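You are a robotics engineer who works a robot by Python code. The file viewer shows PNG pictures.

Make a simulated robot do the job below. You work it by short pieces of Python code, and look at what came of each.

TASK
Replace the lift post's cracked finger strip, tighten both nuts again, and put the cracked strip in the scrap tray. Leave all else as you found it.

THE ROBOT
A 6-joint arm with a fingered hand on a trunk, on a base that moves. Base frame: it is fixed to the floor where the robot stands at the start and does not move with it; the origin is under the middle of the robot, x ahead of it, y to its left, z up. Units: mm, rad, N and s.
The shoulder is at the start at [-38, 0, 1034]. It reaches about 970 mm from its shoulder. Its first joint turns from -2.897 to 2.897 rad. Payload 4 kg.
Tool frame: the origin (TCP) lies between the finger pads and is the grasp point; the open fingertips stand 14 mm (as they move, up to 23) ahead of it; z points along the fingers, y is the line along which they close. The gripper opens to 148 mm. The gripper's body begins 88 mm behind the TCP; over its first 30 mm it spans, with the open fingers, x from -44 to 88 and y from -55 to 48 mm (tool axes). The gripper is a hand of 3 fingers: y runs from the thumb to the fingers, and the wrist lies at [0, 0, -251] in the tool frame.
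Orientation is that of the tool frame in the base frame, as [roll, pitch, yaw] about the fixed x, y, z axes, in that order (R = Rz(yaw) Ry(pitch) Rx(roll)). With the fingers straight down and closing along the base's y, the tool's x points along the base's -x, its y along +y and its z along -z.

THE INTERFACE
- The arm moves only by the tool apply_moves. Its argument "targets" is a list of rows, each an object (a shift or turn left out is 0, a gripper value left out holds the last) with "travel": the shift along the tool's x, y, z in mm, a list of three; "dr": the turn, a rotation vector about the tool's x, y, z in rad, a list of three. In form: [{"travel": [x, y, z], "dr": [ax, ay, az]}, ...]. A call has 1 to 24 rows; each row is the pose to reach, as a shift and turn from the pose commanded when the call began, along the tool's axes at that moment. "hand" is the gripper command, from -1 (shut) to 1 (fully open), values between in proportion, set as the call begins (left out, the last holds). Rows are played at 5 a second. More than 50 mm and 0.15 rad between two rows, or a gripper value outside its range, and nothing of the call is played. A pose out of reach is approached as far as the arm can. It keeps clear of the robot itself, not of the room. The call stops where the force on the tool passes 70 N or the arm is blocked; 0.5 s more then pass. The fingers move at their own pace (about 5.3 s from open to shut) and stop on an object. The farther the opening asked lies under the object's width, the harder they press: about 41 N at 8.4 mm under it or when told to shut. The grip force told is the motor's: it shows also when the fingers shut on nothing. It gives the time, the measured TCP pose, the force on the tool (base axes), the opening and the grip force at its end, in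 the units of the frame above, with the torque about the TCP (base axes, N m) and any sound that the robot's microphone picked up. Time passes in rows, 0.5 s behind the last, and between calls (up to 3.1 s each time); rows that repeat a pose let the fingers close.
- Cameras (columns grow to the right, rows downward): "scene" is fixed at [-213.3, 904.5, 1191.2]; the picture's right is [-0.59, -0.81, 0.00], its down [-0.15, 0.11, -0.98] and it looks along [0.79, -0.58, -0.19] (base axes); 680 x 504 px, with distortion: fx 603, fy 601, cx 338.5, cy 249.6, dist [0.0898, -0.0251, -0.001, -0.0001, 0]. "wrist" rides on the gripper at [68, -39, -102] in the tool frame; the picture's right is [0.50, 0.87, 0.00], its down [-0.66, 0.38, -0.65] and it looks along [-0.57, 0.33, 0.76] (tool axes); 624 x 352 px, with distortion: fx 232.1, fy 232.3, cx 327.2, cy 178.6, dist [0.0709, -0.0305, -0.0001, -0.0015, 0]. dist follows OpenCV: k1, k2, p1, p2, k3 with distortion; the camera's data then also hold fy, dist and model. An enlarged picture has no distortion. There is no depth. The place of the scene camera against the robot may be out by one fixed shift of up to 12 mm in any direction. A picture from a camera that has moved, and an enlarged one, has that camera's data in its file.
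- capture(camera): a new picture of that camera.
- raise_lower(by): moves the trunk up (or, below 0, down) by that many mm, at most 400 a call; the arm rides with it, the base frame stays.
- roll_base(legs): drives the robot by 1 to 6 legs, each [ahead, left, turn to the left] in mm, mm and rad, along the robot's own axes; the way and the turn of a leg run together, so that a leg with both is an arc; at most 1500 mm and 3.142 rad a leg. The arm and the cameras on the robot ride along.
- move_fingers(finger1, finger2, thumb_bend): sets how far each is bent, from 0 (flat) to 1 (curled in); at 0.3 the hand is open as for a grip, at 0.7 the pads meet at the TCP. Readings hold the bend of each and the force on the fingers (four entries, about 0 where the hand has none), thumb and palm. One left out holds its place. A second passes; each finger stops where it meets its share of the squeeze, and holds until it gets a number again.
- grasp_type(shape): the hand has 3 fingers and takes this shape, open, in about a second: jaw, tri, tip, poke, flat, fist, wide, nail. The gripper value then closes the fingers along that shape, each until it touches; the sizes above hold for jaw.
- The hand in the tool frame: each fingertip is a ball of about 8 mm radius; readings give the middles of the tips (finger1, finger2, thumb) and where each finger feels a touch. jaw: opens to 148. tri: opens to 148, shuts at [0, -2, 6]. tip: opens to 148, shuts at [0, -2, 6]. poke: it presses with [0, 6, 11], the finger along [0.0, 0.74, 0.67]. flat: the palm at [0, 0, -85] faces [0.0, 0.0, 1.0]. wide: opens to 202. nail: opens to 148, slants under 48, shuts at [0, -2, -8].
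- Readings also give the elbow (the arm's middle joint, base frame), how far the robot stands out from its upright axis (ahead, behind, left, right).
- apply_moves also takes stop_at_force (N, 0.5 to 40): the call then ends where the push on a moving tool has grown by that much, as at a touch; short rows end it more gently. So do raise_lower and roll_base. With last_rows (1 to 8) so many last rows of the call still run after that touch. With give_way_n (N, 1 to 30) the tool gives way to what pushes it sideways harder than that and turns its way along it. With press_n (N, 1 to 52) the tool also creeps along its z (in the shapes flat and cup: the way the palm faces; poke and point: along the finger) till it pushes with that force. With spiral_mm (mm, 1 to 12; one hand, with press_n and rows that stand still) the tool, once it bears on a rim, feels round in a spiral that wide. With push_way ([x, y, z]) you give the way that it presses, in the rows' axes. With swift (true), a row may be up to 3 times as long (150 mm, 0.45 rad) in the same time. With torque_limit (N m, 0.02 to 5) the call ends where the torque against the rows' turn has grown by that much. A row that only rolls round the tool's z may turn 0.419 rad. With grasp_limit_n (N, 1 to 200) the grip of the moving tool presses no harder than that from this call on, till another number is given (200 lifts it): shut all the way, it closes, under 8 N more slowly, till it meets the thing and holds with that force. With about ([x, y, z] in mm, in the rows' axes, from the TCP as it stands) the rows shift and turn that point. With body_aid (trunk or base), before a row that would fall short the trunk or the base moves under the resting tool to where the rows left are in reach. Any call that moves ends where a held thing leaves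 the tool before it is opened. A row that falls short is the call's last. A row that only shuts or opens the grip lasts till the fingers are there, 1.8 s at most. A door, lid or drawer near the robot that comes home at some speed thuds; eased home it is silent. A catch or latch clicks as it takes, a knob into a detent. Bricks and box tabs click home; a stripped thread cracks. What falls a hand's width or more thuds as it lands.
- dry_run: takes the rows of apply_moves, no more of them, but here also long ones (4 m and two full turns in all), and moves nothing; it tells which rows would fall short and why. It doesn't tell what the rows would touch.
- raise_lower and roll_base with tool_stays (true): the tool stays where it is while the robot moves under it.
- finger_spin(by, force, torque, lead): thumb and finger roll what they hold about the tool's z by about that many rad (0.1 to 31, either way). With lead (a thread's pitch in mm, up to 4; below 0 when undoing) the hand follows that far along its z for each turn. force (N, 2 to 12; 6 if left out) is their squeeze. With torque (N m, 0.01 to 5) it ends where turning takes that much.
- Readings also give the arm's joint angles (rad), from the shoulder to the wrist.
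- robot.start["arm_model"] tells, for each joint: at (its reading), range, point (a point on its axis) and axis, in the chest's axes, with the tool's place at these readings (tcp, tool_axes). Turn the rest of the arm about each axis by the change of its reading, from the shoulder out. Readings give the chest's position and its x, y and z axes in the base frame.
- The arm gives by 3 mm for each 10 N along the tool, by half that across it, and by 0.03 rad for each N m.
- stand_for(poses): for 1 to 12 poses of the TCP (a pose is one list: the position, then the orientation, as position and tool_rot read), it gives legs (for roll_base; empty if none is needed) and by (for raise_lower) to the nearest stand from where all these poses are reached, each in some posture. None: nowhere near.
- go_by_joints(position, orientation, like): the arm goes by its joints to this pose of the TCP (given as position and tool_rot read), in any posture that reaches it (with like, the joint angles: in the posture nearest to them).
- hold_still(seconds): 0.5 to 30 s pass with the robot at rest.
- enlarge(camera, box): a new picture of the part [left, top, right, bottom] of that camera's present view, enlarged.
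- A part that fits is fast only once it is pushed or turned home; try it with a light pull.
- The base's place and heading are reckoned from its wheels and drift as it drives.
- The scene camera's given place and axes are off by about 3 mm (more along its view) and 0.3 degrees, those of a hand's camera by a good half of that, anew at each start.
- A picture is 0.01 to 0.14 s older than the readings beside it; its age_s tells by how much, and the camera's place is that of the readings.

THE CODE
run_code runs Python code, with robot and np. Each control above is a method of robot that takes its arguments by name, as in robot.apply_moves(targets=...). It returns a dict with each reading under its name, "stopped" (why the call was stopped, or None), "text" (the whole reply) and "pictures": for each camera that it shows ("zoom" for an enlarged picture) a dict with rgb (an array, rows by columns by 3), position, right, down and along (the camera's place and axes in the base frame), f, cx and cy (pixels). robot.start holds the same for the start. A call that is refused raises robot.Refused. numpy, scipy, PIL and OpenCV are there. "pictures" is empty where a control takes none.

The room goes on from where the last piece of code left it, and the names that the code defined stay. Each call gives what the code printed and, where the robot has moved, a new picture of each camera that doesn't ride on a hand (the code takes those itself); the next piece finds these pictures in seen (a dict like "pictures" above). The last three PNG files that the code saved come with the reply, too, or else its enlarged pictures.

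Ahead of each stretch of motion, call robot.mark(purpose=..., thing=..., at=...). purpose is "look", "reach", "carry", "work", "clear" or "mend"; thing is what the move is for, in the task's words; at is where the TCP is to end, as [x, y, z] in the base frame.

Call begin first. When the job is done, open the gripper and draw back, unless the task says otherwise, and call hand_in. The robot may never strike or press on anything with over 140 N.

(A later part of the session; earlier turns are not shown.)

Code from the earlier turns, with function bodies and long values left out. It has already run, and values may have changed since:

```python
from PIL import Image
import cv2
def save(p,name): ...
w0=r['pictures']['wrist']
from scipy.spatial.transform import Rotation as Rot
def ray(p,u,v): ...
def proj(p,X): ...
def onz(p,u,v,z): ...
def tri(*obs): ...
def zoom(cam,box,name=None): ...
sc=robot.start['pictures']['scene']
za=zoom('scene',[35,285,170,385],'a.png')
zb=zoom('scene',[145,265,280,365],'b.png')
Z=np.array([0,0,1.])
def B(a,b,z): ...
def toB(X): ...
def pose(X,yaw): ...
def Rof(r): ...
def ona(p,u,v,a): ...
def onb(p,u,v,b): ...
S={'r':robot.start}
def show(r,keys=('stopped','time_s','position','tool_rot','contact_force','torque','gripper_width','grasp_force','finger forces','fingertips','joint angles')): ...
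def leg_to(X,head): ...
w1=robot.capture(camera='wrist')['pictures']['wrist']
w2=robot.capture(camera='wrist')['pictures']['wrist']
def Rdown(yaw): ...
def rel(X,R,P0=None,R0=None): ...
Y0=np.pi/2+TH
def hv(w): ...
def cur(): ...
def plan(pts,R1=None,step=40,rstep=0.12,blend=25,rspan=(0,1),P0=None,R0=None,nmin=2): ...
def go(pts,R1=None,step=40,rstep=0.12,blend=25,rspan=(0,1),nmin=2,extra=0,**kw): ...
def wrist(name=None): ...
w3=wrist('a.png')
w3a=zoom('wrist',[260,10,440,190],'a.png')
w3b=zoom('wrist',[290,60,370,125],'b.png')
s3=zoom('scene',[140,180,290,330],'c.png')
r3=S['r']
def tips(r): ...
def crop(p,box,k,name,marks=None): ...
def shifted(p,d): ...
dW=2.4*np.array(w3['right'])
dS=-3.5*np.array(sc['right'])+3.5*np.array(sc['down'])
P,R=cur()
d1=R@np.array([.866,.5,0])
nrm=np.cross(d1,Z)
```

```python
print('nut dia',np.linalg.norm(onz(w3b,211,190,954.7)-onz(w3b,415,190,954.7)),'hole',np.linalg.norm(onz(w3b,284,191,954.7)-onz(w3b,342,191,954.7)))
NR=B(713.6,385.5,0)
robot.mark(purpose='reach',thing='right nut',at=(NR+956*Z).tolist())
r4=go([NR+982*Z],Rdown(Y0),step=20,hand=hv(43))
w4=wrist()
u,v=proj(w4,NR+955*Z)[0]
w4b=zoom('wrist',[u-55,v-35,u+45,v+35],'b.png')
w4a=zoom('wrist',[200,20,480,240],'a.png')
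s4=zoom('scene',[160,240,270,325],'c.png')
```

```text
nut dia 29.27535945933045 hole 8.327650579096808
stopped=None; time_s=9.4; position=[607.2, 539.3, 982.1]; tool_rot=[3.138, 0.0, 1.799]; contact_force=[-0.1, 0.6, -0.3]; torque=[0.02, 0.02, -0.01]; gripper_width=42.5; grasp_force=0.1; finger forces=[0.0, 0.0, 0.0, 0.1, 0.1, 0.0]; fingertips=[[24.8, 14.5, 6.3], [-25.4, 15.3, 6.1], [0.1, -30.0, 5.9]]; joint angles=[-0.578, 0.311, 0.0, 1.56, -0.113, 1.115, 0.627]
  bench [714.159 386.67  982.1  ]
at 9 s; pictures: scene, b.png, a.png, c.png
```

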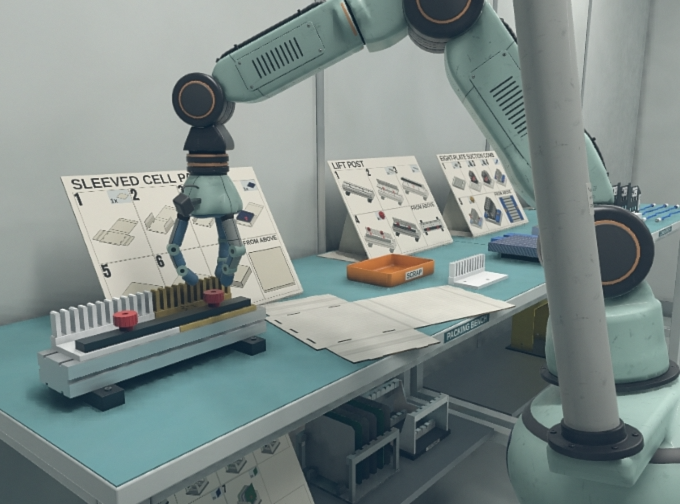

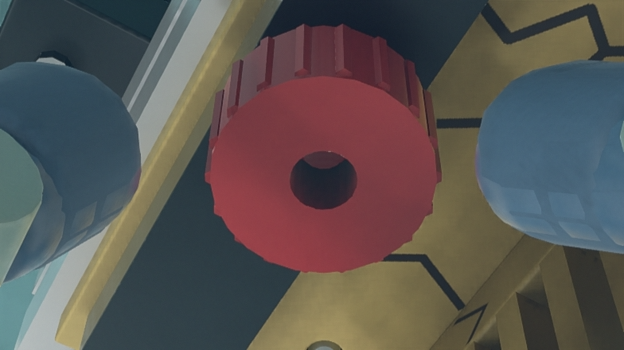

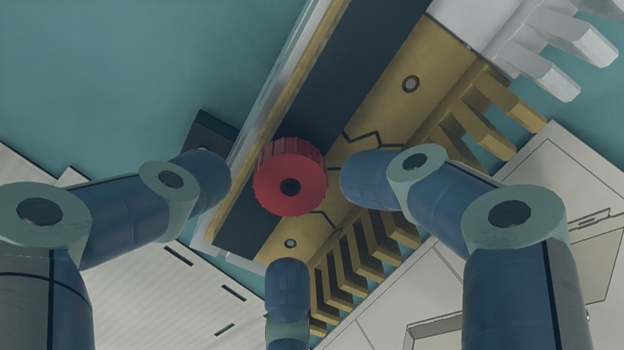

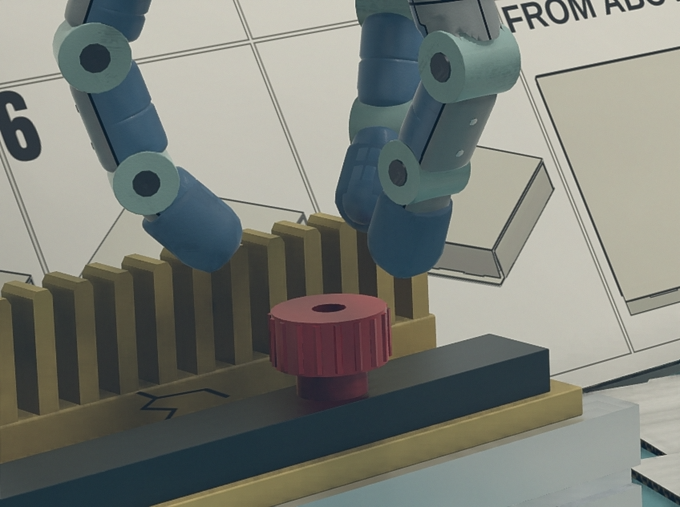

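```python
def W(p): return shifted(p,2.4*np.array(p['right']))
def Sx(p): return shifted(p,dS)
X,e=tri((W(w3b),313,191.5),(W(w4b),323.5,180)); print(toB(X),e)
X,e=tri((W(w3b),313,191.5),(W(w4b),323.5,180),(Sx(s4),329,308)); print(toB(X),e)
print(toB(onz(W(w4b),323.5,180,954.7)),toB(onz(W(w3b),313,191.5,954.7)))
X,e=tri((W(w3a),394,65),(W(w4a),410.5,83.5)); print(toB(X),e)
X,e=tri((W(w3a),271.5,245),(W(w4a),290.5,243.5)); print(toB(X),e)
print('cam in tool',Rof(r4).T@(w4['position']-np.array(r4['position'])), Rof(r4).T@w4['along'],Rof(r3).T@w3['along'])
print(proj(Sx(s4),tips(r4)), proj(W(w4b),tips(r4)))
# heights on the nut's near side
c=B(714,385.5,0); o=np.array(sc['position']); dd=(o-c)*[1,1,0]; dd/=np.linalg.norm(dd)
for rr,zs in [(15,[955,941,940]),(8.5,[933])]:
    for z in zs: print(rr,z,proj(Sx(s4),c+dd*rr+z*Z))
```

```text
[713.053 387.761 959.692] [0.09, 0.09]
[714.064 385.229 954.615] [0.86, 0.44, 0.9]
[714.48  385.085 954.7  ] [714.136 386.155 954.7  ]
[741.11  435.416 926.437] [0.36, 0.36]
[740.85  339.353 926.012] [0.11, 0.11]
cam in tool [  64.982  -40.29  -101.145] [-0.567  0.326  0.757] [-0.566  0.325  0.758]
[[200.324 236.46 ]
 [359.294 200.301]
 [393.261 245.311]] [[567.839 155.5  ]
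 [332.524 457.161]
 [ 77.457 150.329]]
15 955 [[325.551 322.311]]
15 941 [[327.746 376.677]]
15 940 [[327.902 380.548]]
8.5 933 [[328.598 400.425]]
at 9 s; pictures: none, as the robot has not moved
```

```python
def orth(M):
    U,_,Vt=np.linalg.svd(M); return U@Vt
Ct=np.array([67.9,-39.2,-101.8]); Rct=orth(Rdown(np.pi).T@np.stack([w0['right'],w0['down'],w0['along']],1))
def campose(p):
    R=orth(np.stack([p['right'],p['down'],p['along']],1))@Rct.T
    return np.array(p['position'])-R@Ct,R
for p in [w0,w1,w2,w3,w3a,w4,w4a]:
    P,R=campose(p); print(toB(P),Rot.from_matrix(Rdown(Y0).T@R).as_rotvec())
```

```text
[ 339.992 -205.112 1078.9  ] [-0.     0.    -1.341]
[ 573.775   -8.654 1079.151] [-0.001  0.001 -1.571]
[ 673.578   -5.726 1079.   ] [ 0.    -0.001 -1.575]
[ 714.154  377.328 1034.783] [ 0.006  0.001 -0.003]
[ 714.154  377.328 1034.783] [ 0.006  0.001 -0.003]
[712.992 383.652 981.481] [-0.004 -0.001  0.003]
[712.992 383.652 981.481] [-0.004 -0.001  0.003]
at 9 s; pictures: none, as the robot has not moved
```

```python
AM=robot.start['arm_model']
def fk(q):
    T=np.eye(4)
    for i in range(7):
        ax=np.array(AM['axis'][i]); 
        if np.linalg.norm(ax)<.5: continue
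        Rr=Rot.from_rotvec(ax/np.linalg.norm(ax)*(q[i]-AM['at'][i])).as_matrix(); p=np.array(AM['point'][i])
        M=np.eye(4); M[:3,:3]=Rr; M[:3,3]=p-Rr@p; T=T@M
    return T[:3,:3]@np.array(AM['tcp'])+T[:3,3], T[:3,:3]@orth(np.array(AM['tool_axes']).T)
for r in [r3,r4]: print(r['chest position'],r['chest axes'],r['robot x, y, heading'],r['trunk travel left (down, up)'],r['joint angles'])
CP=np.mean([[196.7,163.3,1039.4],r3['chest position'],r4['chest position']],0); CR=orth(np.array(r4['chest axes']).T)
def fkw(r):
    p,R=fk(r['joint angles']); return CP+CR@p,CR@R
for r in [r3,r4]:
    P,R=fkw(r); print(toB(P),Rot.from_matrix(Rdown(Y0).T@R).as_rotvec())
```

```text
[196.7, 163.2, 1039.4] [[0.9562, 0.2275, -0.1843], [-0.2314, 0.9729, 0.0001], [0.1793, 0.0426, 0.9829]] [261.2, 176.7, 0.235] [-184.0, 133.0] [-0.574, 0.267, 0.0, 1.468, -0.103, 1.257, 0.599]
[196.6, 163.2, 1039.4] [[0.9562, 0.2275, -0.1843], [-0.2314, 0.9729, 0.0], [0.1793, 0.0426, 0.9829]] [261.2, 176.7, 0.235] [-184.0, 133.0] [-0.578, 0.311, 0.0, 1.56, -0.113, 1.115, 0.627]
[ 715.404  377.684 1034.926] [ 0.006 -0.001 -0.003]
[714.322 384.894 981.37 ] [-0.002  0.001  0.004]
at 9 s; pictures: none, as the robot has not moved
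```

```python
LOG=[]
def est(verbose=True):
    r=S['r']; p=robot.capture(camera='wrist')['pictures']['wrist']
    Pc,Rc=campose(p); Pf,Rf=fkw(r); Pr=np.array(r['position']); Rr=Rof(r)
    LOG.append((Pc,Pf,Pr,Rc,Rf,Rr,r))
    Pf=Pf-B(1.0,0.3,0)
    if np.linalg.norm(Pf-Pc)>3.5: Pf=Pc; Rf=Rc
    P=.35*Pf+.45*Pc+.2*Pr; R=orth(.35*Rf+.45*Rc+.2*Rr)
    S['est']=(P,R,r); S['w']=p
    if verbose: print('  est',toB(P),Rot.from_matrix(Rdown(Y0).T@R).as_rotvec(),'cam',toB(Pc),'fk',toB(Pf))
    return P,R
def cur():
    if S.get('est') is None or S['est'][2] is not S['r']: est(False)
    return S['est'][0].copy(),S['est'][1].copy()
NR=B(714.2,385.5,0)
r5=go([NR+956*Z],Rdown(Y0),step=12,stop_at_force=8); est()
w5b=zoom('wrist',[260,100,390,215],'a.png')
s5=zoom('scene',[160,240,270,325],'b.png')
```

```text
stopped=None; time_s=10.8; position=[608.8, 539.1, 956.5]; tool_rot=[3.138, 0.0, 1.799]; contact_force=[0.5, -0.8, 0.2]; torque=[-0.02, 0.01, -0.04]; gripper_width=42.5; grasp_force=0.1; finger forces=[0.0, 0.0, 0.1, 0.0, 0.0, 0.0]; fingertips=[[24.8, 14.5, 6.3], [-25.4, 15.3, 6.1], [0.1, -30.0, 5.9]]; joint angles=[-0.574, 0.339, 0.0, 1.592, -0.117, 1.056, 0.63]
  bench [715.671 386.111 956.5  ]
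  est [714.749 385.554 956.111] [-0.004 -0.001  0.002] cam [715.004 385.476 955.938] fk [713.896 385.335 956.11 ]
at 11 s; pictures: scene, a.png, b.png
```

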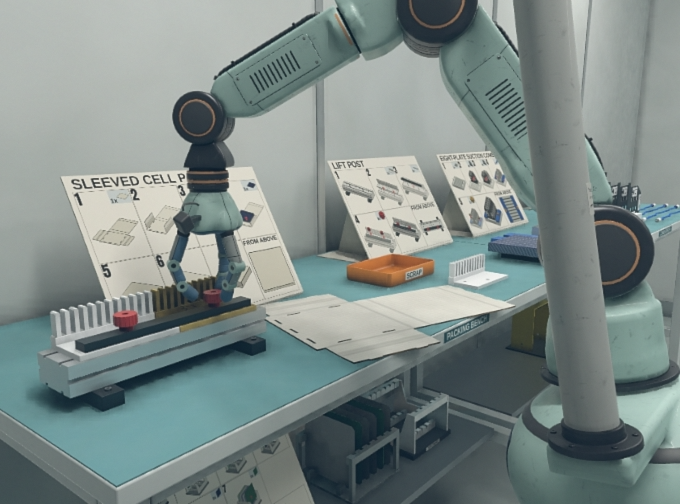

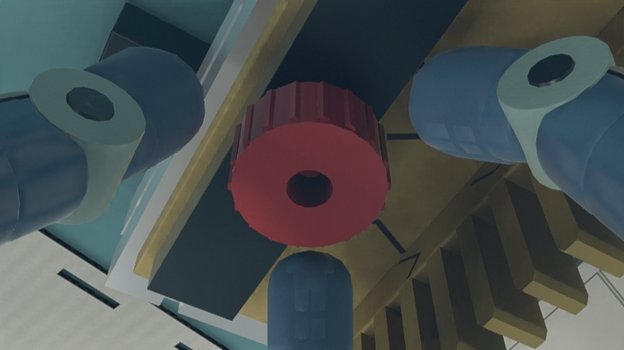

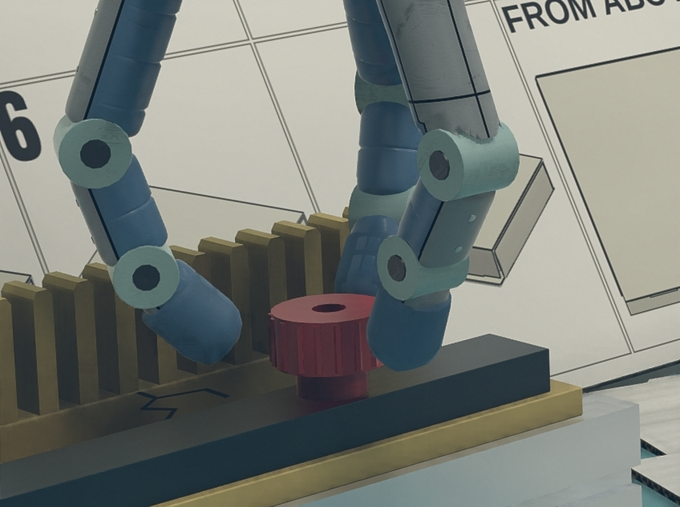

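```python
sn0=zoom('scene',[170,265,260,332])
robot.mark(purpose='work',thing='right nut',at=(NR+958*Z).tolist())
r=robot.finger_spin(by=-6.28,force=10,torque=1.5,lead=-1.25); S['r']=r; print(r['text']); est()
w6b=zoom('wrist',[260,100,390,215],'a.png')
sn1=zoom('scene',[170,265,260,332],'b.png')
def redmask(p):
    a=p['rgb'].astype(float); return (a[...,0]>1.35*a[...,1])&(a[...,0]>1.2*a[...,2])&(a[...,2]>0.75*a[...,1])
for p in [sn0,sn1]:
    m=redmask(p); ys,xs=np.nonzero(m); print(xs.min(),xs.max(),ys.min(),ys.max(),p['f'])
```

```text
time_s: 31.4
position: [610.1, 536.8, 957.5]
tool_rot: [3.137, 0.0, -1.349]
contact_force: [-1.2, -0.4, 1.8]
mean force: [0.29, -0.48, -0.68]
torque: [-0.01, -0.02, 0.02]
gripper_width: 35.0
grasp_force: 0.1
shape: tip
bend: [0.6, 0.6, 0.61]
finger forces: [0.1, 0.1, 0.0, 0.0, 0.1, 0.1]
fingertips: [[22.6, 13.1, 5.7], [-22.1, 13.1, 6.2], [-0.1, -26.8, 6.2]]
joint angles: [-0.569, 0.342, 0.0, 1.581, -0.112, 1.068, -2.515]
elbow: [399.8, 301.2, 1344.3]
trunk travel left (down, up): [-184.0, 133.0]
robot x, y, heading: [261.2, 176.7, 0.235]
stands out: [489.0, 312.0, 333.0, 260.0]
chest position: [196.6, 163.3, 1039.4]
chest axes: [[0.9562, 0.2275, -0.1843], [-0.2314, 0.9728, 0.0], [0.1793, 0.0427, 0.9829]]
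fingers rolled: -6.283
strokes: 3
  est [716.022 384.193 957.23 ] [ 0.001  0.006 -3.133] cam [716.176 384.477 956.685] fk [715.602 384.18  957.776]
253 394 184 313 4557.0
296 405 179 310 4557.0
at 31 s; pictures: scene, a.png, b.png
```

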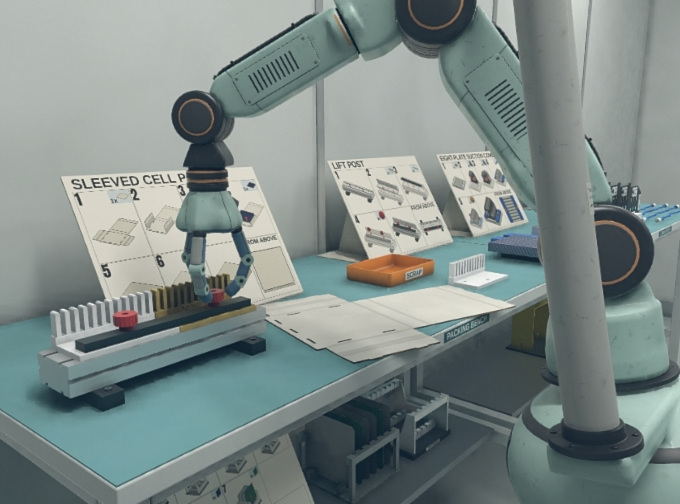

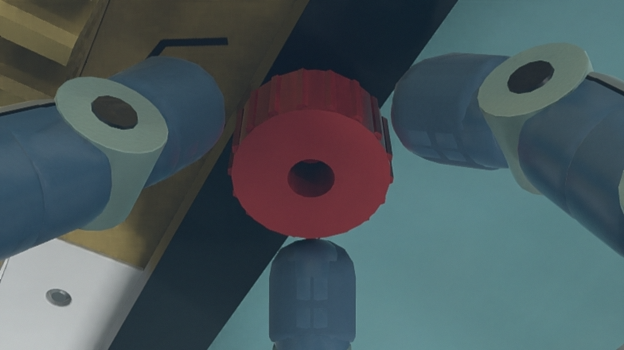

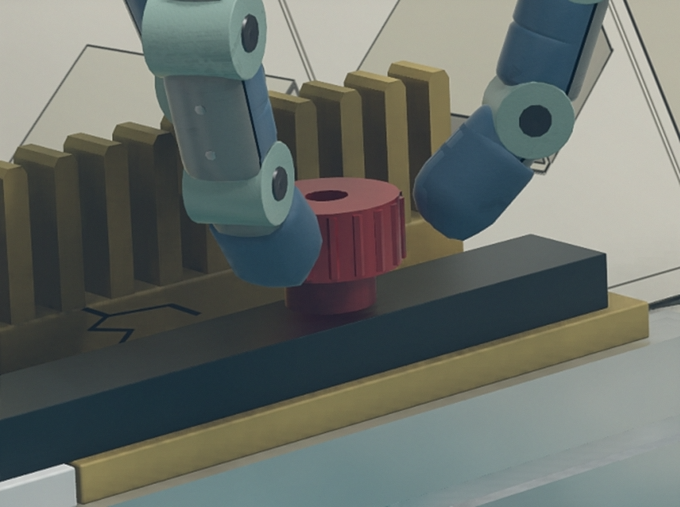

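```python
print(toB(onz(W(w5b),310,188.5,954.7)),toB(onz(W(w6b),311,176.5,955.9)))
r=robot.finger_spin(by=-31,force=8,lead=-1.25); S['r']=r; print(r['text']); est()
w7b=zoom('wrist',[260,100,390,215],'a.png')
sn2=zoom('scene',[170,265,260,332],'b.png')
m=redmask(sn2); ys,xs=np.nonzero(m); print(xs.min(),xs.max(),ys.min(),ys.max())
```

```text
[715.096 387.214 954.7  ] [717.367 380.04  955.9  ]
time_s: 92.4
position: [610.1, 537.5, 960.3]
tool_rot: [3.135, -0.019, -1.346]
contact_force: [-0.2, -0.2, 0.0]
mean force: [0.75, 0.56, 0.1]
torque: [-0.01, -0.01, 0.02]
gripper_width: 34.4
grasp_force: 0.0
shape: tip
bend: [0.6, 0.6, 0.61]
finger forces: [0.1, 0.0, 0.0, 0.0, 0.1, 0.0]
fingertips: [[21.7, 13.0, 6.7], [-22.1, 13.1, 6.2], [-0.1, -26.8, 6.2]]
joint angles: [-0.576, 0.342, 0.0, 1.576, -0.129, 1.086, -2.505]
elbow: [394.8, 302.2, 1345.6]
trunk travel left (down, up): [-184.0, 133.0]
robot x, y, heading: [261.2, 176.7, 0.235]
stands out: [488.0, 312.0, 333.0, 260.0]
chest position: [196.6, 163.3, 1039.4]
chest axes: [[0.9562, 0.2275, -0.1843], [-0.2314, 0.9729, 0.0], [0.1793, 0.0427, 0.9829]]
fingers rolled: -15.708
strokes: 6
  est [715.169 383.107 959.498] [ 0.03   0.009 -3.137] cam [715.459 382.96  958.931] fk [713.994 382.639 959.769]
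289 404 165 296
at 92 s; pictures: scene, a.png, b.png
```

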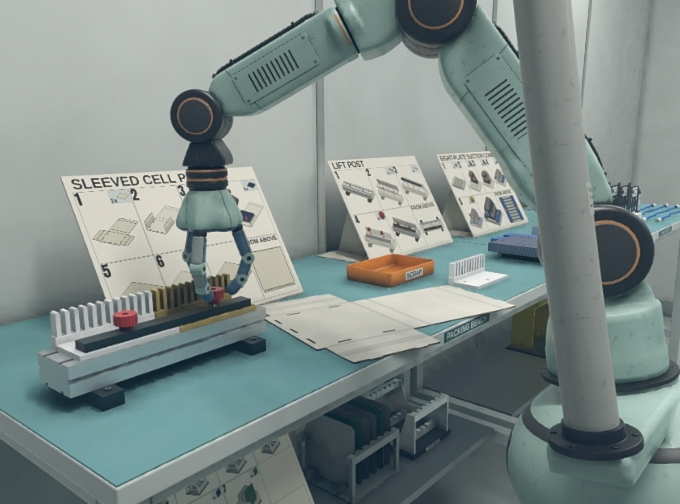

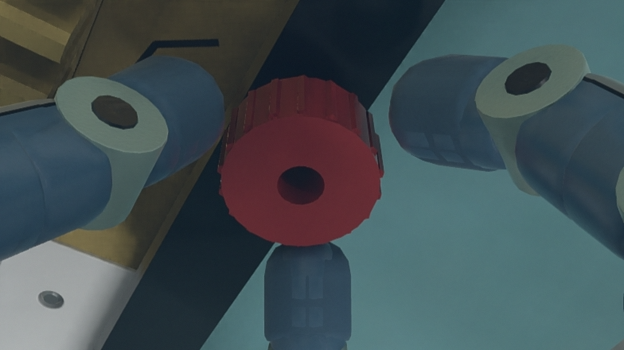

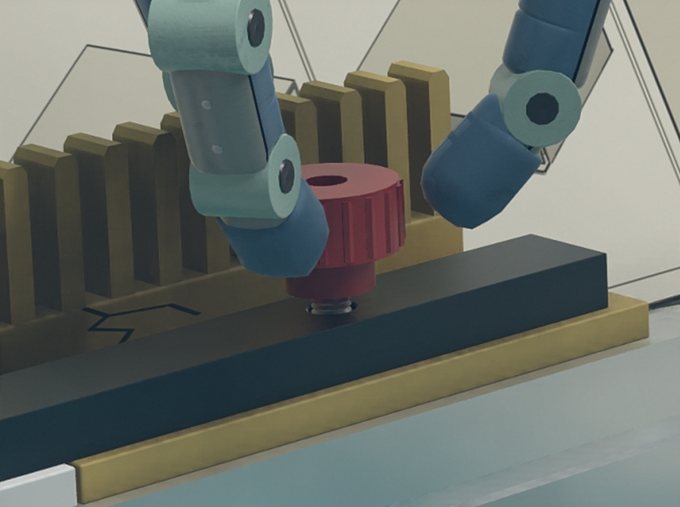

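```python
from scipy.optimize import least_squares
r7=S['r']; print(r7['stopped'])
def estof(p,r):
    Pc,Rc=campose(p); Pf,Rf=fkw(r); Pf=Pf-B(1.0,0.3,0)
    return .35*Pf+.45*Pc+.2*np.array(r['position']), orth(.35*Rf+.45*Rc+.2*Rof(r))
r6=[l[6] for l in LOG if l[6]['time_s']==31.4][0]
POSE={3:estof(w3,r3),4:estof(w4,r4),5:estof(w5b,r5),6:estof(w6b,r6),7:estof(w7b,r7)}
# obs: (pose id or 's', pic, point, dz, u, v)
OBS=[(3,w3b,'nutR',0,313,191.5),(4,w4b,'nutR',0,323.5,180),(5,w5b,'nutR',0,310,188.5),(6,w6b,'nutR',1.15,311,176.5),(7,w7b,'nutR',4.1,301,185),('s',s4,'nutR',0,329,308),
(3,w3a,'pinL',0,394,65),(4,w4a,'pinL',0,410.5,83.5),(6,w6b,'pinW',0,59,298),(7,w7b,'pinW',0,51,299.5),
(3,w3a,'pinR',0,271.5,245),(4,w4a,'pinR',0,290.5,243.5),
(3,w3b,'screw',0,51,162),('s',zb,'screw',0,545,369),
(3,w3a,'barBR',0,231,259.5),(4,w4a,'barBR',0,252,261.5),(5,w5b,'barBR',0,234,320),('s',sn2,'barBR',0,531,234.5),
(3,w3a,'barFR',0,189,241),(5,w5b,'barFR',0,147,287),('s',sn2,'barFR',0,607,254),
(3,w3a,'toothR',0,295,333),('s',zb,'toothR',0,402,44),(3,w3a,'toothL',0,505,89),('s',zb,'toothL',0,48,123)]
# fingertip centres seen by the scene camera
TIPOBS=[(3,s3,r3,0,260,214.5),(3,s3,r3,2,389,217),(4,s4,r4,0,212,241),(4,s4,r4,2,405,247),(5,s5,r5,0,211,334),(5,s5,r5,2,403,342),(6,sn1,r6,0,451,203),(7,sn2,r7,0,459,191)]
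CAL={'w':np.zeros(6),'s':np.zeros(6)}
def wcam(p,P,R,c=None):
    c=CAL['w'] if c is None else c
    M=R@Rct@Rot.from_rotvec(c[3:]).as_matrix(); q=dict(p); q.update(position=P+R@(Ct+c[:3]),right=M[:,0],down=M[:,1],along=M[:,2]); return q
def scam(p,c=None):
    c=CAL['s'] if c is None else c
    M=orth(np.stack([sc['right'],sc['down'],sc['along']],1))@Rot.from_rotvec(c[3:]).as_matrix(); q=dict(p); q.update(position=np.array(sc['position'])+c[:3],right=M[:,0],down=M[:,1],along=M[:,2]); return q
def rmm(q,X,u,v): return (proj(q,X)[0]-[u,v])*((X-q['position'])@q['along'])/q['f']
def bundle():
    names=sorted({o[2] for o in OBS}); ids=sorted(POSE)
    X0=[tri(*[(scam(o[1]) if o[0]=='s' else wcam(o[1],*POSE[o[0]]),o[4],o[5]) for o in OBS if o[2]==n])[0] if n!='pinW' else B(742,478,921) for n in names]
    def f(x):
        cw,cs=x[:6],x[6:12]; dp=x[12:12+3*len(ids)].reshape(-1,3); Xs=x[12+3*len(ids):].reshape(-1,3)
        res=[cw[:3]/2.5,cw[3:]/.003,cs[:3]/8,cs[3:]/.006,dp.ravel()/.5]
        for k,p,n,dz,u,v in OBS:
            X=Xs[names.index(n)]+dz*Z
            q=scam(p,cs) if k=='s' else wcam(p,POSE[k][0]+dp[ids.index(k)],POSE[k][1],cw)
            res.append(rmm(q,X,u,v)/(.8 if n.startswith('tooth') else .3))
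        for k,p,r,i,u,v in TIPOBS:
            X=POSE[k][0]+dp[ids.index(k)]+POSE[k][1]@np.array(r['fingertips'][i]); res.append(rmm(scam(p,cs),X,u,v)/.8)
        res.append([(Xs[names.index('pinW')][2]-Xs[names.index('pinL')][2])/.3])
        return np.concatenate(res)
    s=least_squares(f,np.r_[CAL['w'],CAL['s'],np.zeros(3*len(ids)),np.ravel(X0)],x_scale='jac')
    x=s.x; CAL['w'],CAL['s']=x[:6],x[6:12]
    print('cost',2*s.cost,len(s.fun)-len(x),CAL); print(x[12:12+3*len(ids)].reshape(-1,3))
    PT=dict(zip(names,x[12+3*len(ids):].reshape(-1,3)))
    for n in names: print(n,toB(PT[n]))
    return PT
PT=bundle()
```

```text
None
cost 18.833329143646182 40 {'w': array([-0.846,  2.62 , -0.399, -0.001,  0.001,  0.   ]), 's': array([-0.428,  3.269, -2.459, -0.002, -0.001,  0.004])}
[[ 0.366  0.119  0.125]
 [-0.068  0.282 -0.578]
 [-0.298 -0.492  0.482]
 [ 0.042  0.37   0.002]
 [-0.041 -0.292 -0.021]]
barBR [727.431 321.672 931.823]
barFR [703.814 321.047 931.418]
nutR [715.858 383.624 953.725]
pinL [745.65  433.272 917.629]
pinR [744.725 333.507 919.089]
pinW [744.635 478.983 917.63 ]
screw [682.636 336.025 875.283]
toothL [769.751 448.894 961.902]
toothR [767.775 317.975 962.142]
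at 92 s; pictures: none, as the robot has not moved
```

```python
NR=B(715.9,383.6,0)
robot.mark(purpose='work',thing='right nut',at=(NR+963*Z).tolist())
go([NR+959.5*Z],Rdown(Y0+np.pi)); est()
r=robot.finger_spin(by=-31,force=6,lead=-1.25); S['r']=r; print(r['text']); est()
w8b=zoom('wrist',[260,100,390,215],'a.png')
sn3=zoom('scene',[170,265,260,332],'b.png')
m=redmask(sn3); ys,xs=np.nonzero(m); print(xs.min(),xs.max(),ys.min(),ys.max())
```

```text
stopped=None; time_s=93.1; position=[609.4, 537.9, 958.5]; tool_rot=[-3.14, 0.0, -1.337]; contact_force=[-0.6, -0.4, 0.1]; torque=[-0.02, 0.0, 0.03]; gripper_width=34.6; grasp_force=0.0; finger forces=[0.1, 0.0, 0.0, 0.1, 0.0, 0.0]; fingertips=[[23.2, 12.5, 6.4], [-23.7, 12.9, 5.4], [-0.1, -26.8, 6.2]]; joint angles=[-0.571, 0.335, 0.0, 1.587, -0.117, 1.065, -2.522]
  bench [715.981 384.806 958.5  ]
  est [715.217 384.344 959.456] [-0.002  0.004  3.138] cam [715.123 384.764 959.718] fk [714.902 383.54  959.665]
time_s: 117.8
position: [608.7, 537.1, 964.5]
tool_rot: [3.139, 0.0, -1.337]
contact_force: [0.7, 0.2, 0.0]
torque: [0.01, 0.0, 0.02]
gripper_width: 24.8
grasp_force: 5.9
shape: tip
bend: [0.63, 0.63, 0.63]
finger forces: [6.0, 5.4, 0.1, 0.0, 5.8, 0.0]
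fingertips: [[18.7, 9.6, 6.1], [-17.2, 10.1, 5.9], [-0.6, -20.3, 6.3]]
touch: [[13.3, 7.0, 6.8], [-12.3, 6.7, 5.9], [0.2, -14.6, 5.2]]
joint angles: [-0.571, 0.33, 0.0, 1.578, -0.112, 1.08, -2.527]
elbow: [393.7, 299.7, 1345.6]
trunk travel left (down, up): [-184.0, 133.0]
robot x, y, heading: [261.2, 176.7, 0.235]
stands out: [485.0, 312.0, 333.0, 260.0]
chest position: [196.7, 163.3, 1039.4]
chest axes: [[0.9562, 0.2275, -0.1844], [-0.2314, 0.9729, 0.0], [0.1794, 0.0427, 0.9829]]
fingers rolled: -6.283
strokes: 3
stopped: it has come off its thread and is still held
  est [715.428 384.364 964.77 ] [ 0.001 -0.002  3.138] cam [716.137 384.873 964.569] fk [714.693 383.811 965.183]
289 405 136 266
at 118 s; pictures: scene, a.png, b.png
```

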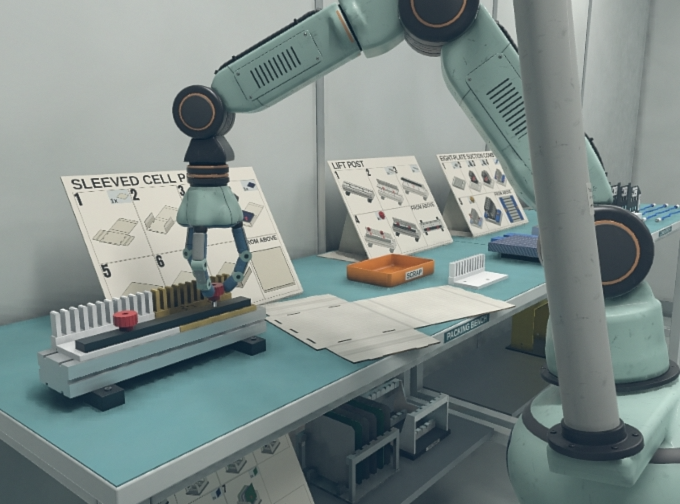

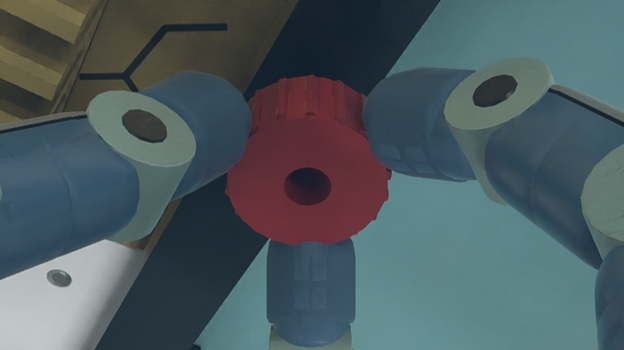

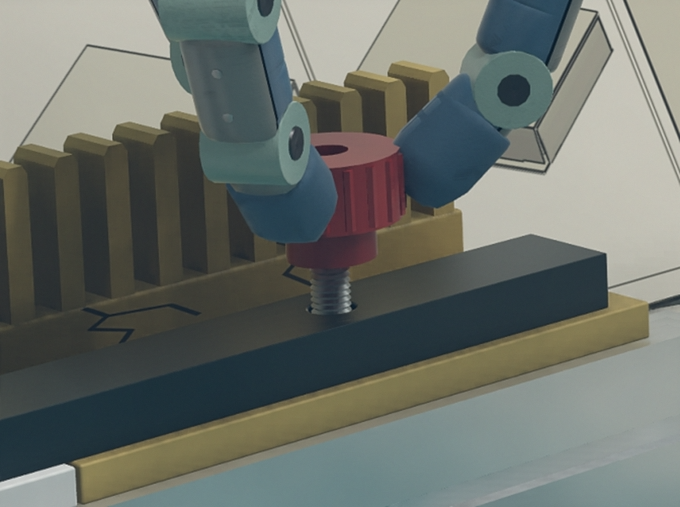

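```python
print('cardboard',[toB(onz(scam(sc),u,v,856)) for u,v in [(354,361),(318,349),(267,320),(438,342)]])
fr=ona(scam(zb),536,402,670); print('foot top/bottom',toB(fr),toB(ona(scam(zb),536,459,670)))
PR=B(625,390,0)
robot.mark(purpose='carry',thing='right nut',at=(PR+879*Z).tolist())
P,R=cur()
go([P+26*Z,PR+985*Z,PR+889*Z],Rdown(Y0+np.pi/2),step=25,rstep=.14,blend=30,rspan=(.06,.95)); est()
sp=zoom('scene',[200,290,320,380],'a.png')
```

```text
cardboard [array([532.247, 273.847, 856.   ]), array([607.226, 270.702, 856.   ]), array([778.953, 219.223, 856.   ]), array([480.818, 122.506, 856.   ])]
foot top/bottom [670.    351.071 871.7  ] [670.    351.817 853.767]
stopped=None; time_s=121.3; position=[518.3, 522.3, 887.9]; tool_rot=[-3.139, 0.0, -2.913]; contact_force=[0.2, -0.1, 0.2]; torque=[0.0, 0.01, 0.0]; gripper_width=26.2; grasp_force=40.8; finger forces=[37.3, 38.7, 0.0, 0.0, 38.5, 0.0]; fingertips=[[16.2, 10.1, 5.4], [-16.6, 9.9, 5.0], [-0.1, -18.2, 3.9]]; joint angles=[-0.677, 0.279, 0.0, 1.937, -0.168, 0.791, -0.778]
  bench [623.724 390.385 887.9  ]
  est [623.553 390.125 888.78 ] [ 0.003 -0.002 -1.57 ] cam [623.281 391.038 888.805] fk [623.805 388.801 889.25 ]
at 121 s; pictures: scene, a.png
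```

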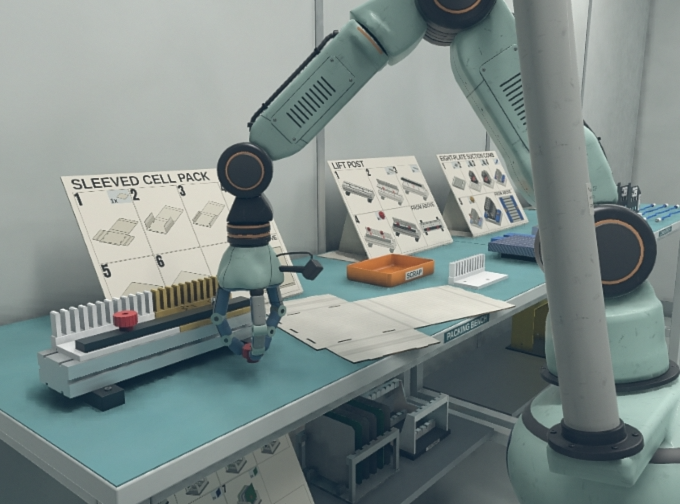

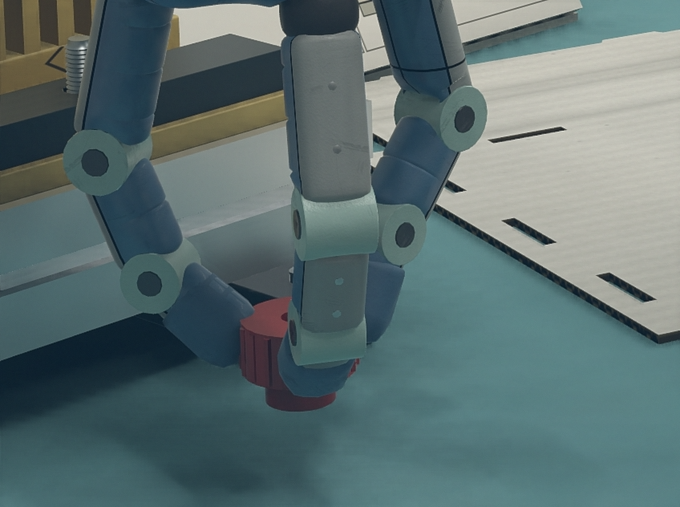

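```python
P,R=cur()
r=go([P-16*Z],step=2.5,stop_at_force=3); Pn1,_=est()
wn1=zoom('wrist',[260,100,390,215],'a.png')
sp=zoom('scene',[215,325,290,380],'b.png')
```

```text
stopped=None; time_s=123.2; position=[520.1, 523.7, 872.7]; tool_rot=[-3.139, 0.002, -2.911]; contact_force=[-0.8, -1.2, 0.3]; torque=[-0.01, -0.02, -0.01]; gripper_width=26.2; grasp_force=40.9; finger forces=[37.4, 38.8, 0.0, 0.1, 38.6, 0.1]; fingertips=[[16.2, 10.1, 5.4], [-16.6, 9.9, 5.0], [-0.1, -18.2, 3.9]]; joint angles=[-0.672, 0.307, 0.0, 1.948, -0.173, 0.75, -0.777]
  bench [625.796 391.338 872.7  ]
  est [624.736 389.667 873.067] [ 0.002 -0.003 -1.571] cam [624.456 389.327 873.032] fk [624.491 389.148 873.321]
at 123 s; pictures: scene, a.png, b.png
```

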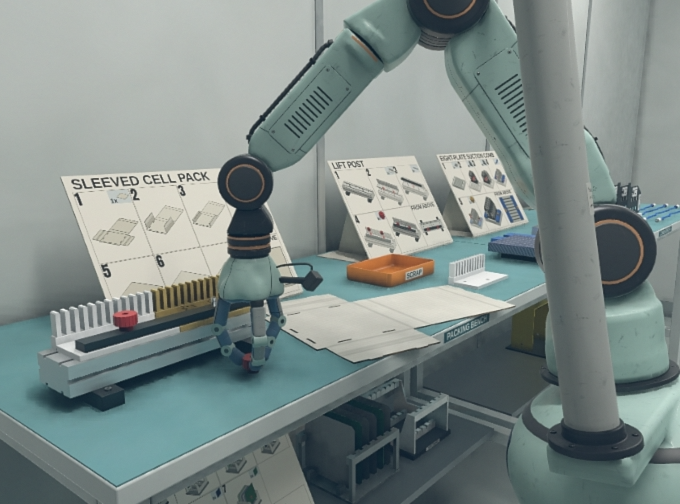

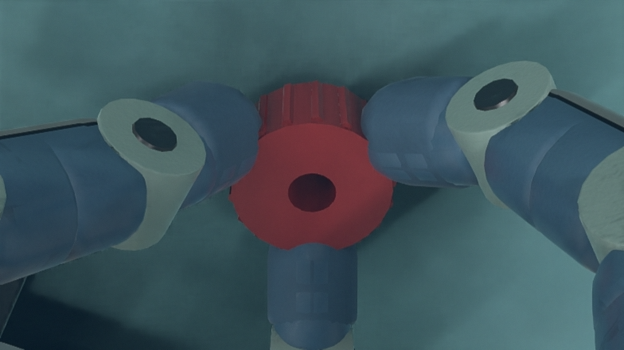

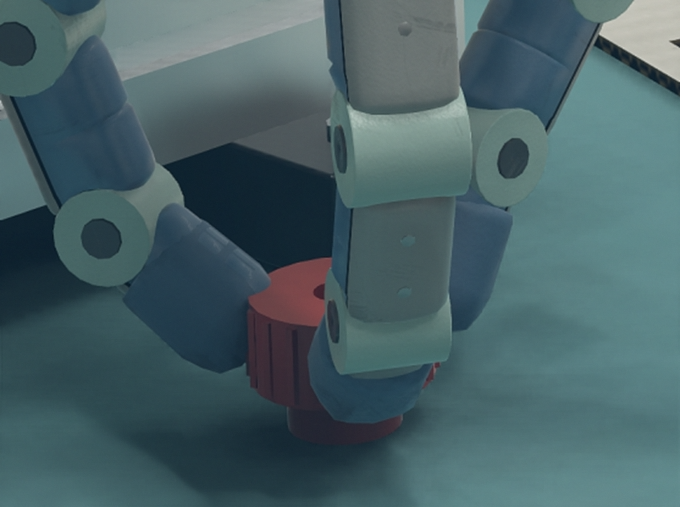

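```python
P,R=cur()
r=go([P-8*Z],step=1.5,stop_at_force=3); Pn1,_=est()
sp=zoom('scene',[215,325,290,380],'b.png')
```

```text
stopped=stopped in row 4: the force on the tool changed by as much as was asked; the commanded pose now lies on the row's line, as far along as the tool got; time_s=124.5; position=[520.1, 523.7, 872.5]; tool_rot=[-3.139, 0.002, -2.911]; contact_force=[0.6, -0.1, 0.7]; torque=[0.03, -0.02, -0.03]; gripper_width=26.2; grasp_force=40.6; finger forces=[37.8, 39.3, 0.0, 0.0, 39.1, 0.0]; fingertips=[[16.2, 10.1, 5.4], [-16.6, 9.9, 5.0], [-0.1, -18.2, 3.9]]; joint angles=[-0.672, 0.307, 0.0, 1.948, -0.173, 0.75, -0.777]
  bench [625.796 391.338 872.5  ]
  est [624.723 389.645 872.944] [ 0.002 -0.003 -1.571] cam [624.427 389.278 872.847] fk [624.491 389.148 873.321]
at 124 s; pictures: scene, b.png
```

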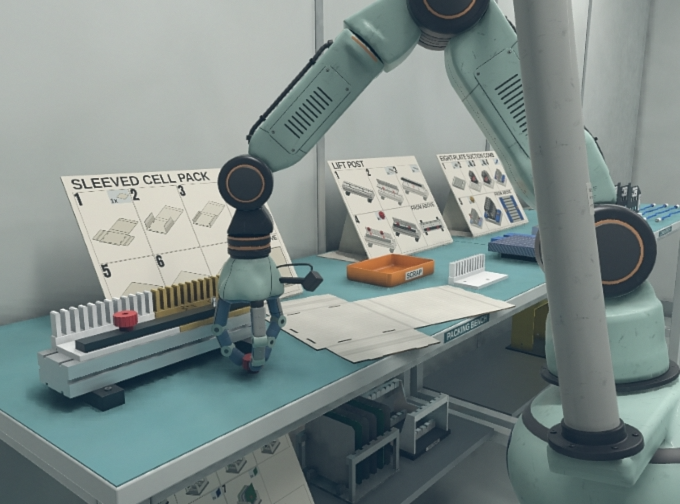

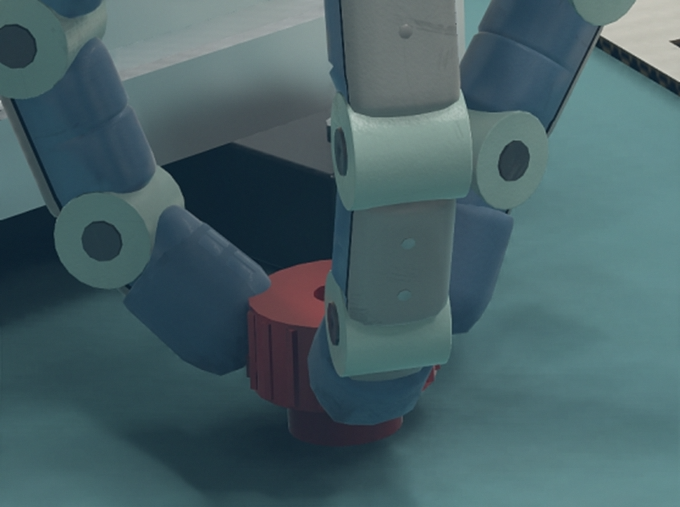

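```python
print('nutL',toB(onz(scam(za),448,145.5,953.7)),'nutR',toB(onz(scam(zb),342,135.5,953.7)))
print('nut R in hand',toB(onz(wcam(wn1,*cur()),311.5,192.5,873)))
robot.mark(purpose='clear',thing='right nut',at=(Pn1+40*Z).tolist())
show(robot.apply_moves(targets=[{}],hand=hv(43)))
wn1=zoom('wrist',[260,100,390,215]); wn1P=cur()
NL=B(716.5,529,0)
robot.mark(purpose='reach',thing='left nut',at=(NL+955.5*Z).tolist())
P,R=cur()
r9=go([P*[1,1,0]+1000*Z,NL+1000*Z,NL+980*Z],Rdown(Y0),step=28,rstep=.14,blend=35,rspan=(.1,.95)); POSE[9]=est()
w9b=zoom('wrist',[260,80,390,195],'a.png')
w9a=zoom('wrist',[200,20,480,240],'b.png')
s9=zoom('scene',[80,270,290,390],'c.png')
```

```text
nutL [715.783 526.87  953.7  ] nutR [715.917 383.612 953.7  ]
nut R in hand [625.154 390.776 873.   ]
stopped=None; time_s=125.7; position=[519.3, 522.3, 872.8]; tool_rot=[-3.139, 0.002, -2.911]; contact_force=[0.4, 0.3, -0.4]; torque=[0.02, 0.0, -0.02]; gripper_width=43.8; grasp_force=0.0; finger forces=[0.1, 0.1, 0.1, 0.1, 0.0, 0.0]; fingertips=[[26.3, 15.8, 6.7], [-26.0, 14.3, 5.9], [0.0, -29.4, 6.6]]; joint angles=[-0.672, 0.309, 0.0, 1.948, -0.173, 0.749, -0.777]
  bench [624.698 390.157 872.8  ]
stopped=None; time_s=129.4; position=[577.4, 679.3, 981.5]; tool_rot=[3.141, -0.004, 1.8]; contact_force=[-0.6, 0.4, -0.2]; torque=[0.02, 0.0, 0.01]; gripper_width=43.3; grasp_force=0.0; finger forces=[0.0, 0.0, 0.0, 0.0, 0.0, 0.0]; fingertips=[[26.3, 15.8, 6.7], [-26.0, 14.3, 5.9], [0.0, -29.4, 6.6]]; joint angles=[-0.78, 0.586, 0.0, 1.127, -0.134, 1.295, 0.815]
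  bench [717.06  529.777 981.5  ]
  est [717.605 529.098 981.074] [-0.002  0.003  0.003] cam [718.117 529.188 980.825] fk [717.259 528.594 981.149]
at 129 s; pictures: scene, a.png, b.png, c.png
```

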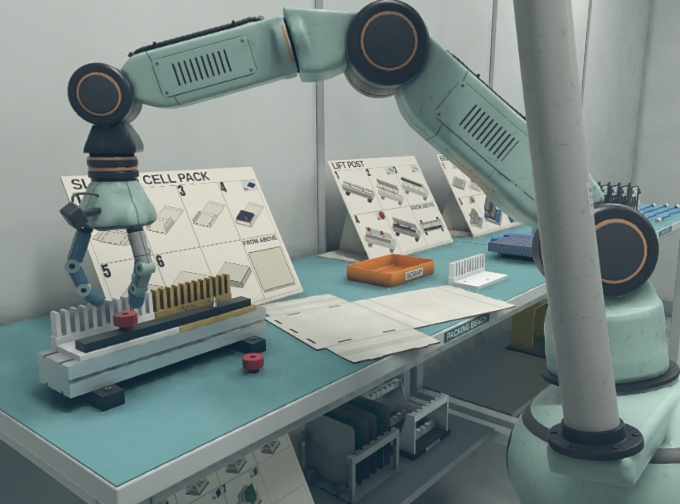

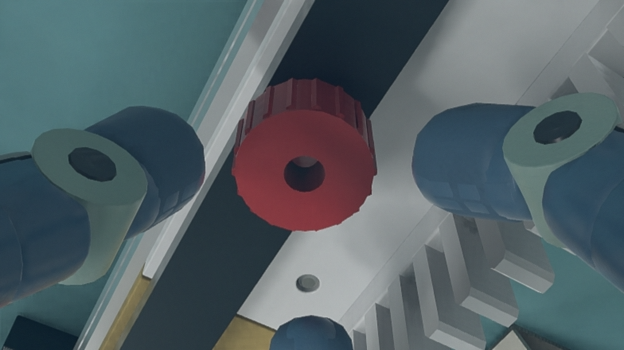

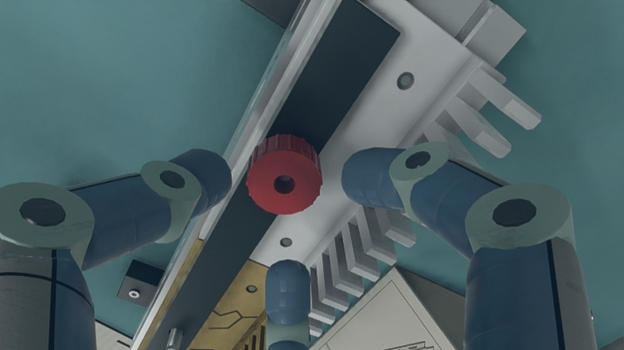

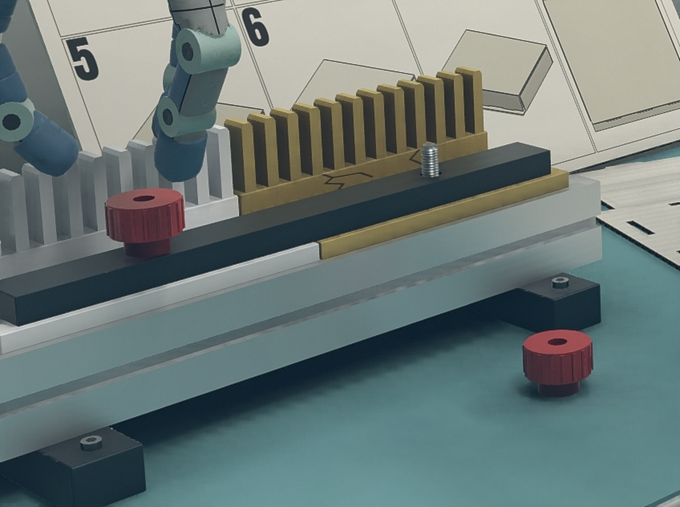

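```python
POSE[8]=wn1P
save(wn1,'a.png')
sst=zoom('scene',[190,285,245,325],'b.png')
OBS+=[(9,w9b,'nutL',0,304.5,174),('s',za,'nutL',0,448,145.5),(9,w9b,'pinW',0,307.5,283.5),(9,w9a,'pinL',0,251.5,289),(9,w9a,'screw',0,134,294),
(9,w9a,'barBL',0,400,34),('s',za,'barBL',0,203,278)]
PT=bundle()
print(toB(onz(scam(s9),557,341.5,873)))
```

```text
cost 24.552647626906026 48 {'w': array([-0.267,  2.504, -0.852, -0.002, -0.001,  0.001]), 's': array([-4.739,  7.325, -0.736, -0.002,  0.001,  0.004])}
[[ 0.506  0.29   0.236]
 [ 0.116  0.342 -0.655]
 [-0.222 -0.353  0.35 ]
 [ 0.042  0.378  0.022]
 [-0.041 -0.299 -0.017]
 [-0.     0.    -0.   ]
 [-0.382 -0.387  0.067]]
barBL [729.171 590.082 930.885]
barBR [727.417 321.288 931.541]
barFR [703.651 320.718 931.13 ]
nutL [716.979 527.314 953.315]
nutR [715.89  383.699 953.592]
pinL [744.97  433.59  919.775]
pinR [744.592 333.507 919.343]
pinW [745.239 477.202 919.707]
screw [682.427 335.773 874.483]
toothL [770.109 449.228 961.787]
toothR [767.912 317.619 962.034]
[625.764 388.56  873.   ]
at 129 s; pictures: a.png, b.png
```

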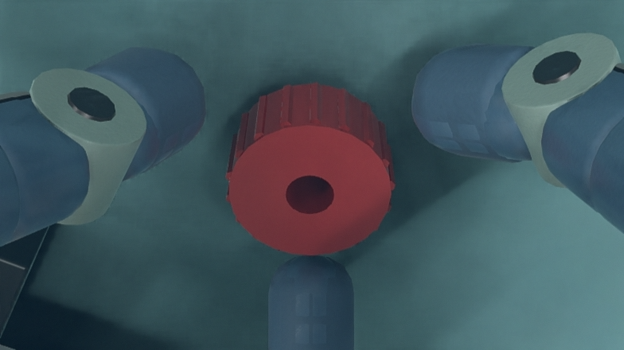

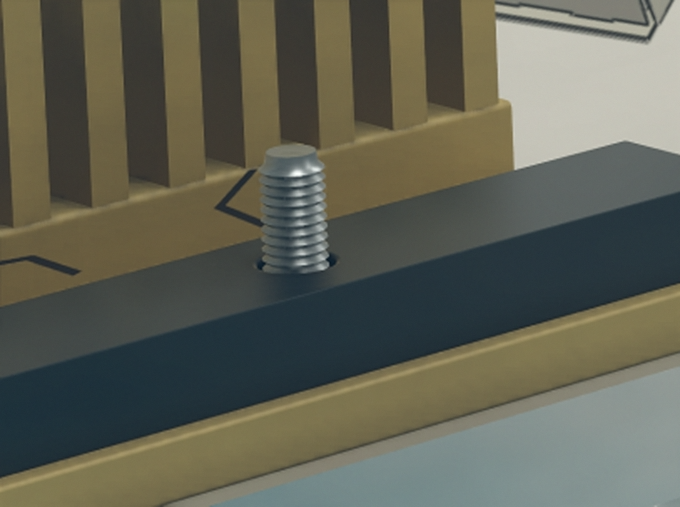

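```python
OBS+=[(8,wn1,'parkR',0,310,194.5),('s',s9,'parkR',0,557,341.5)]
NL=B(717.0,527.5,0)
go([NL+955.6*Z],Rdown(Y0),step=12,stop_at_force=8); POSE[10]=est()
w10b=zoom('wrist',[260,100,390,215],'a.png')
robot.mark(purpose='work',thing='left nut',at=(NL+963*Z).tolist())
r=robot.finger_spin(by=-31,force=10,torque=1.5,lead=-1.25); S['r']=r; print(r['text']); est()
w11b=zoom('wrist',[260,100,390,215],'b.png')
sl1=zoom('scene',[80,280,175,350],'c.png')
```

```text
stopped=None; time_s=130.9; position=[577.2, 677.0, 955.0]; tool_rot=[-3.137, 0.004, 1.801]; contact_force=[0.8, -0.1, 0.1]; torque=[0.0, 0.01, 0.0]; gripper_width=43.3; grasp_force=0.0; finger forces=[0.1, 0.0, 0.0, 0.0, 0.1, 0.0]; fingertips=[[26.3, 15.8, 6.7], [-26.0, 14.3, 5.9], [0.0, -29.4, 6.6]]; joint angles=[-0.771, 0.602, 0.0, 1.175, -0.136, 1.239, 0.813]
  bench [716.341 527.584 955.   ]
  est [717.05 525.29 953.98] [ 0.004 -0.004  0.001] cam [717.452 524.181 953.169] fk [716.938 525.406 954.44 ]
time_s: 195.3
position: [574.6, 671.9, 966.4]
tool_rot: [3.126, 0.005, -1.851]
contact_force: [-3.6, -6.4, 0.6]
mean force: [-2.75, -8.02, -1.27]
torque: [-0.12, 0.07, 0.0]
gripper_width: 0.2
grasp_force: 21.6
shape: tip
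bend: [0.7, 0.83, 0.74]
finger forces: [0.1, 0.1, 0.1, 0.1, 0.1, 0.1]
fingertips: [[8.8, 5.5, 4.0], [14.5, -3.8, -11.2], [0.5, 0.1, -0.3]]
joint angles: [-0.77, 0.574, 0.0, 1.19, -0.117, 1.244, -1.827]
elbow: [402.0, 379.4, 1293.7]
trunk travel left (down, up): [-184.0, 133.0]
robot x, y, heading: [261.2, 176.7, 0.235]
stands out: [476.0, 312.0, 461.0, 260.0]
chest position: [195.0, 161.6, 1039.0]
chest axes: [[0.9563, 0.2276, -0.1837], [-0.2314, 0.9729, 0.0006], [0.1789, 0.042, 0.983]]
fingers rolled: -9.966
strokes: 7
stopped: the grip shut on nothing
  est [711.98  524.256 966.36 ] [-0.013  0.021 -2.629] cam [711.541 524.885 966.285] fk [712.163 524.045 966.434]
at 195 s; pictures: scene, a.png, b.png, c.png
```

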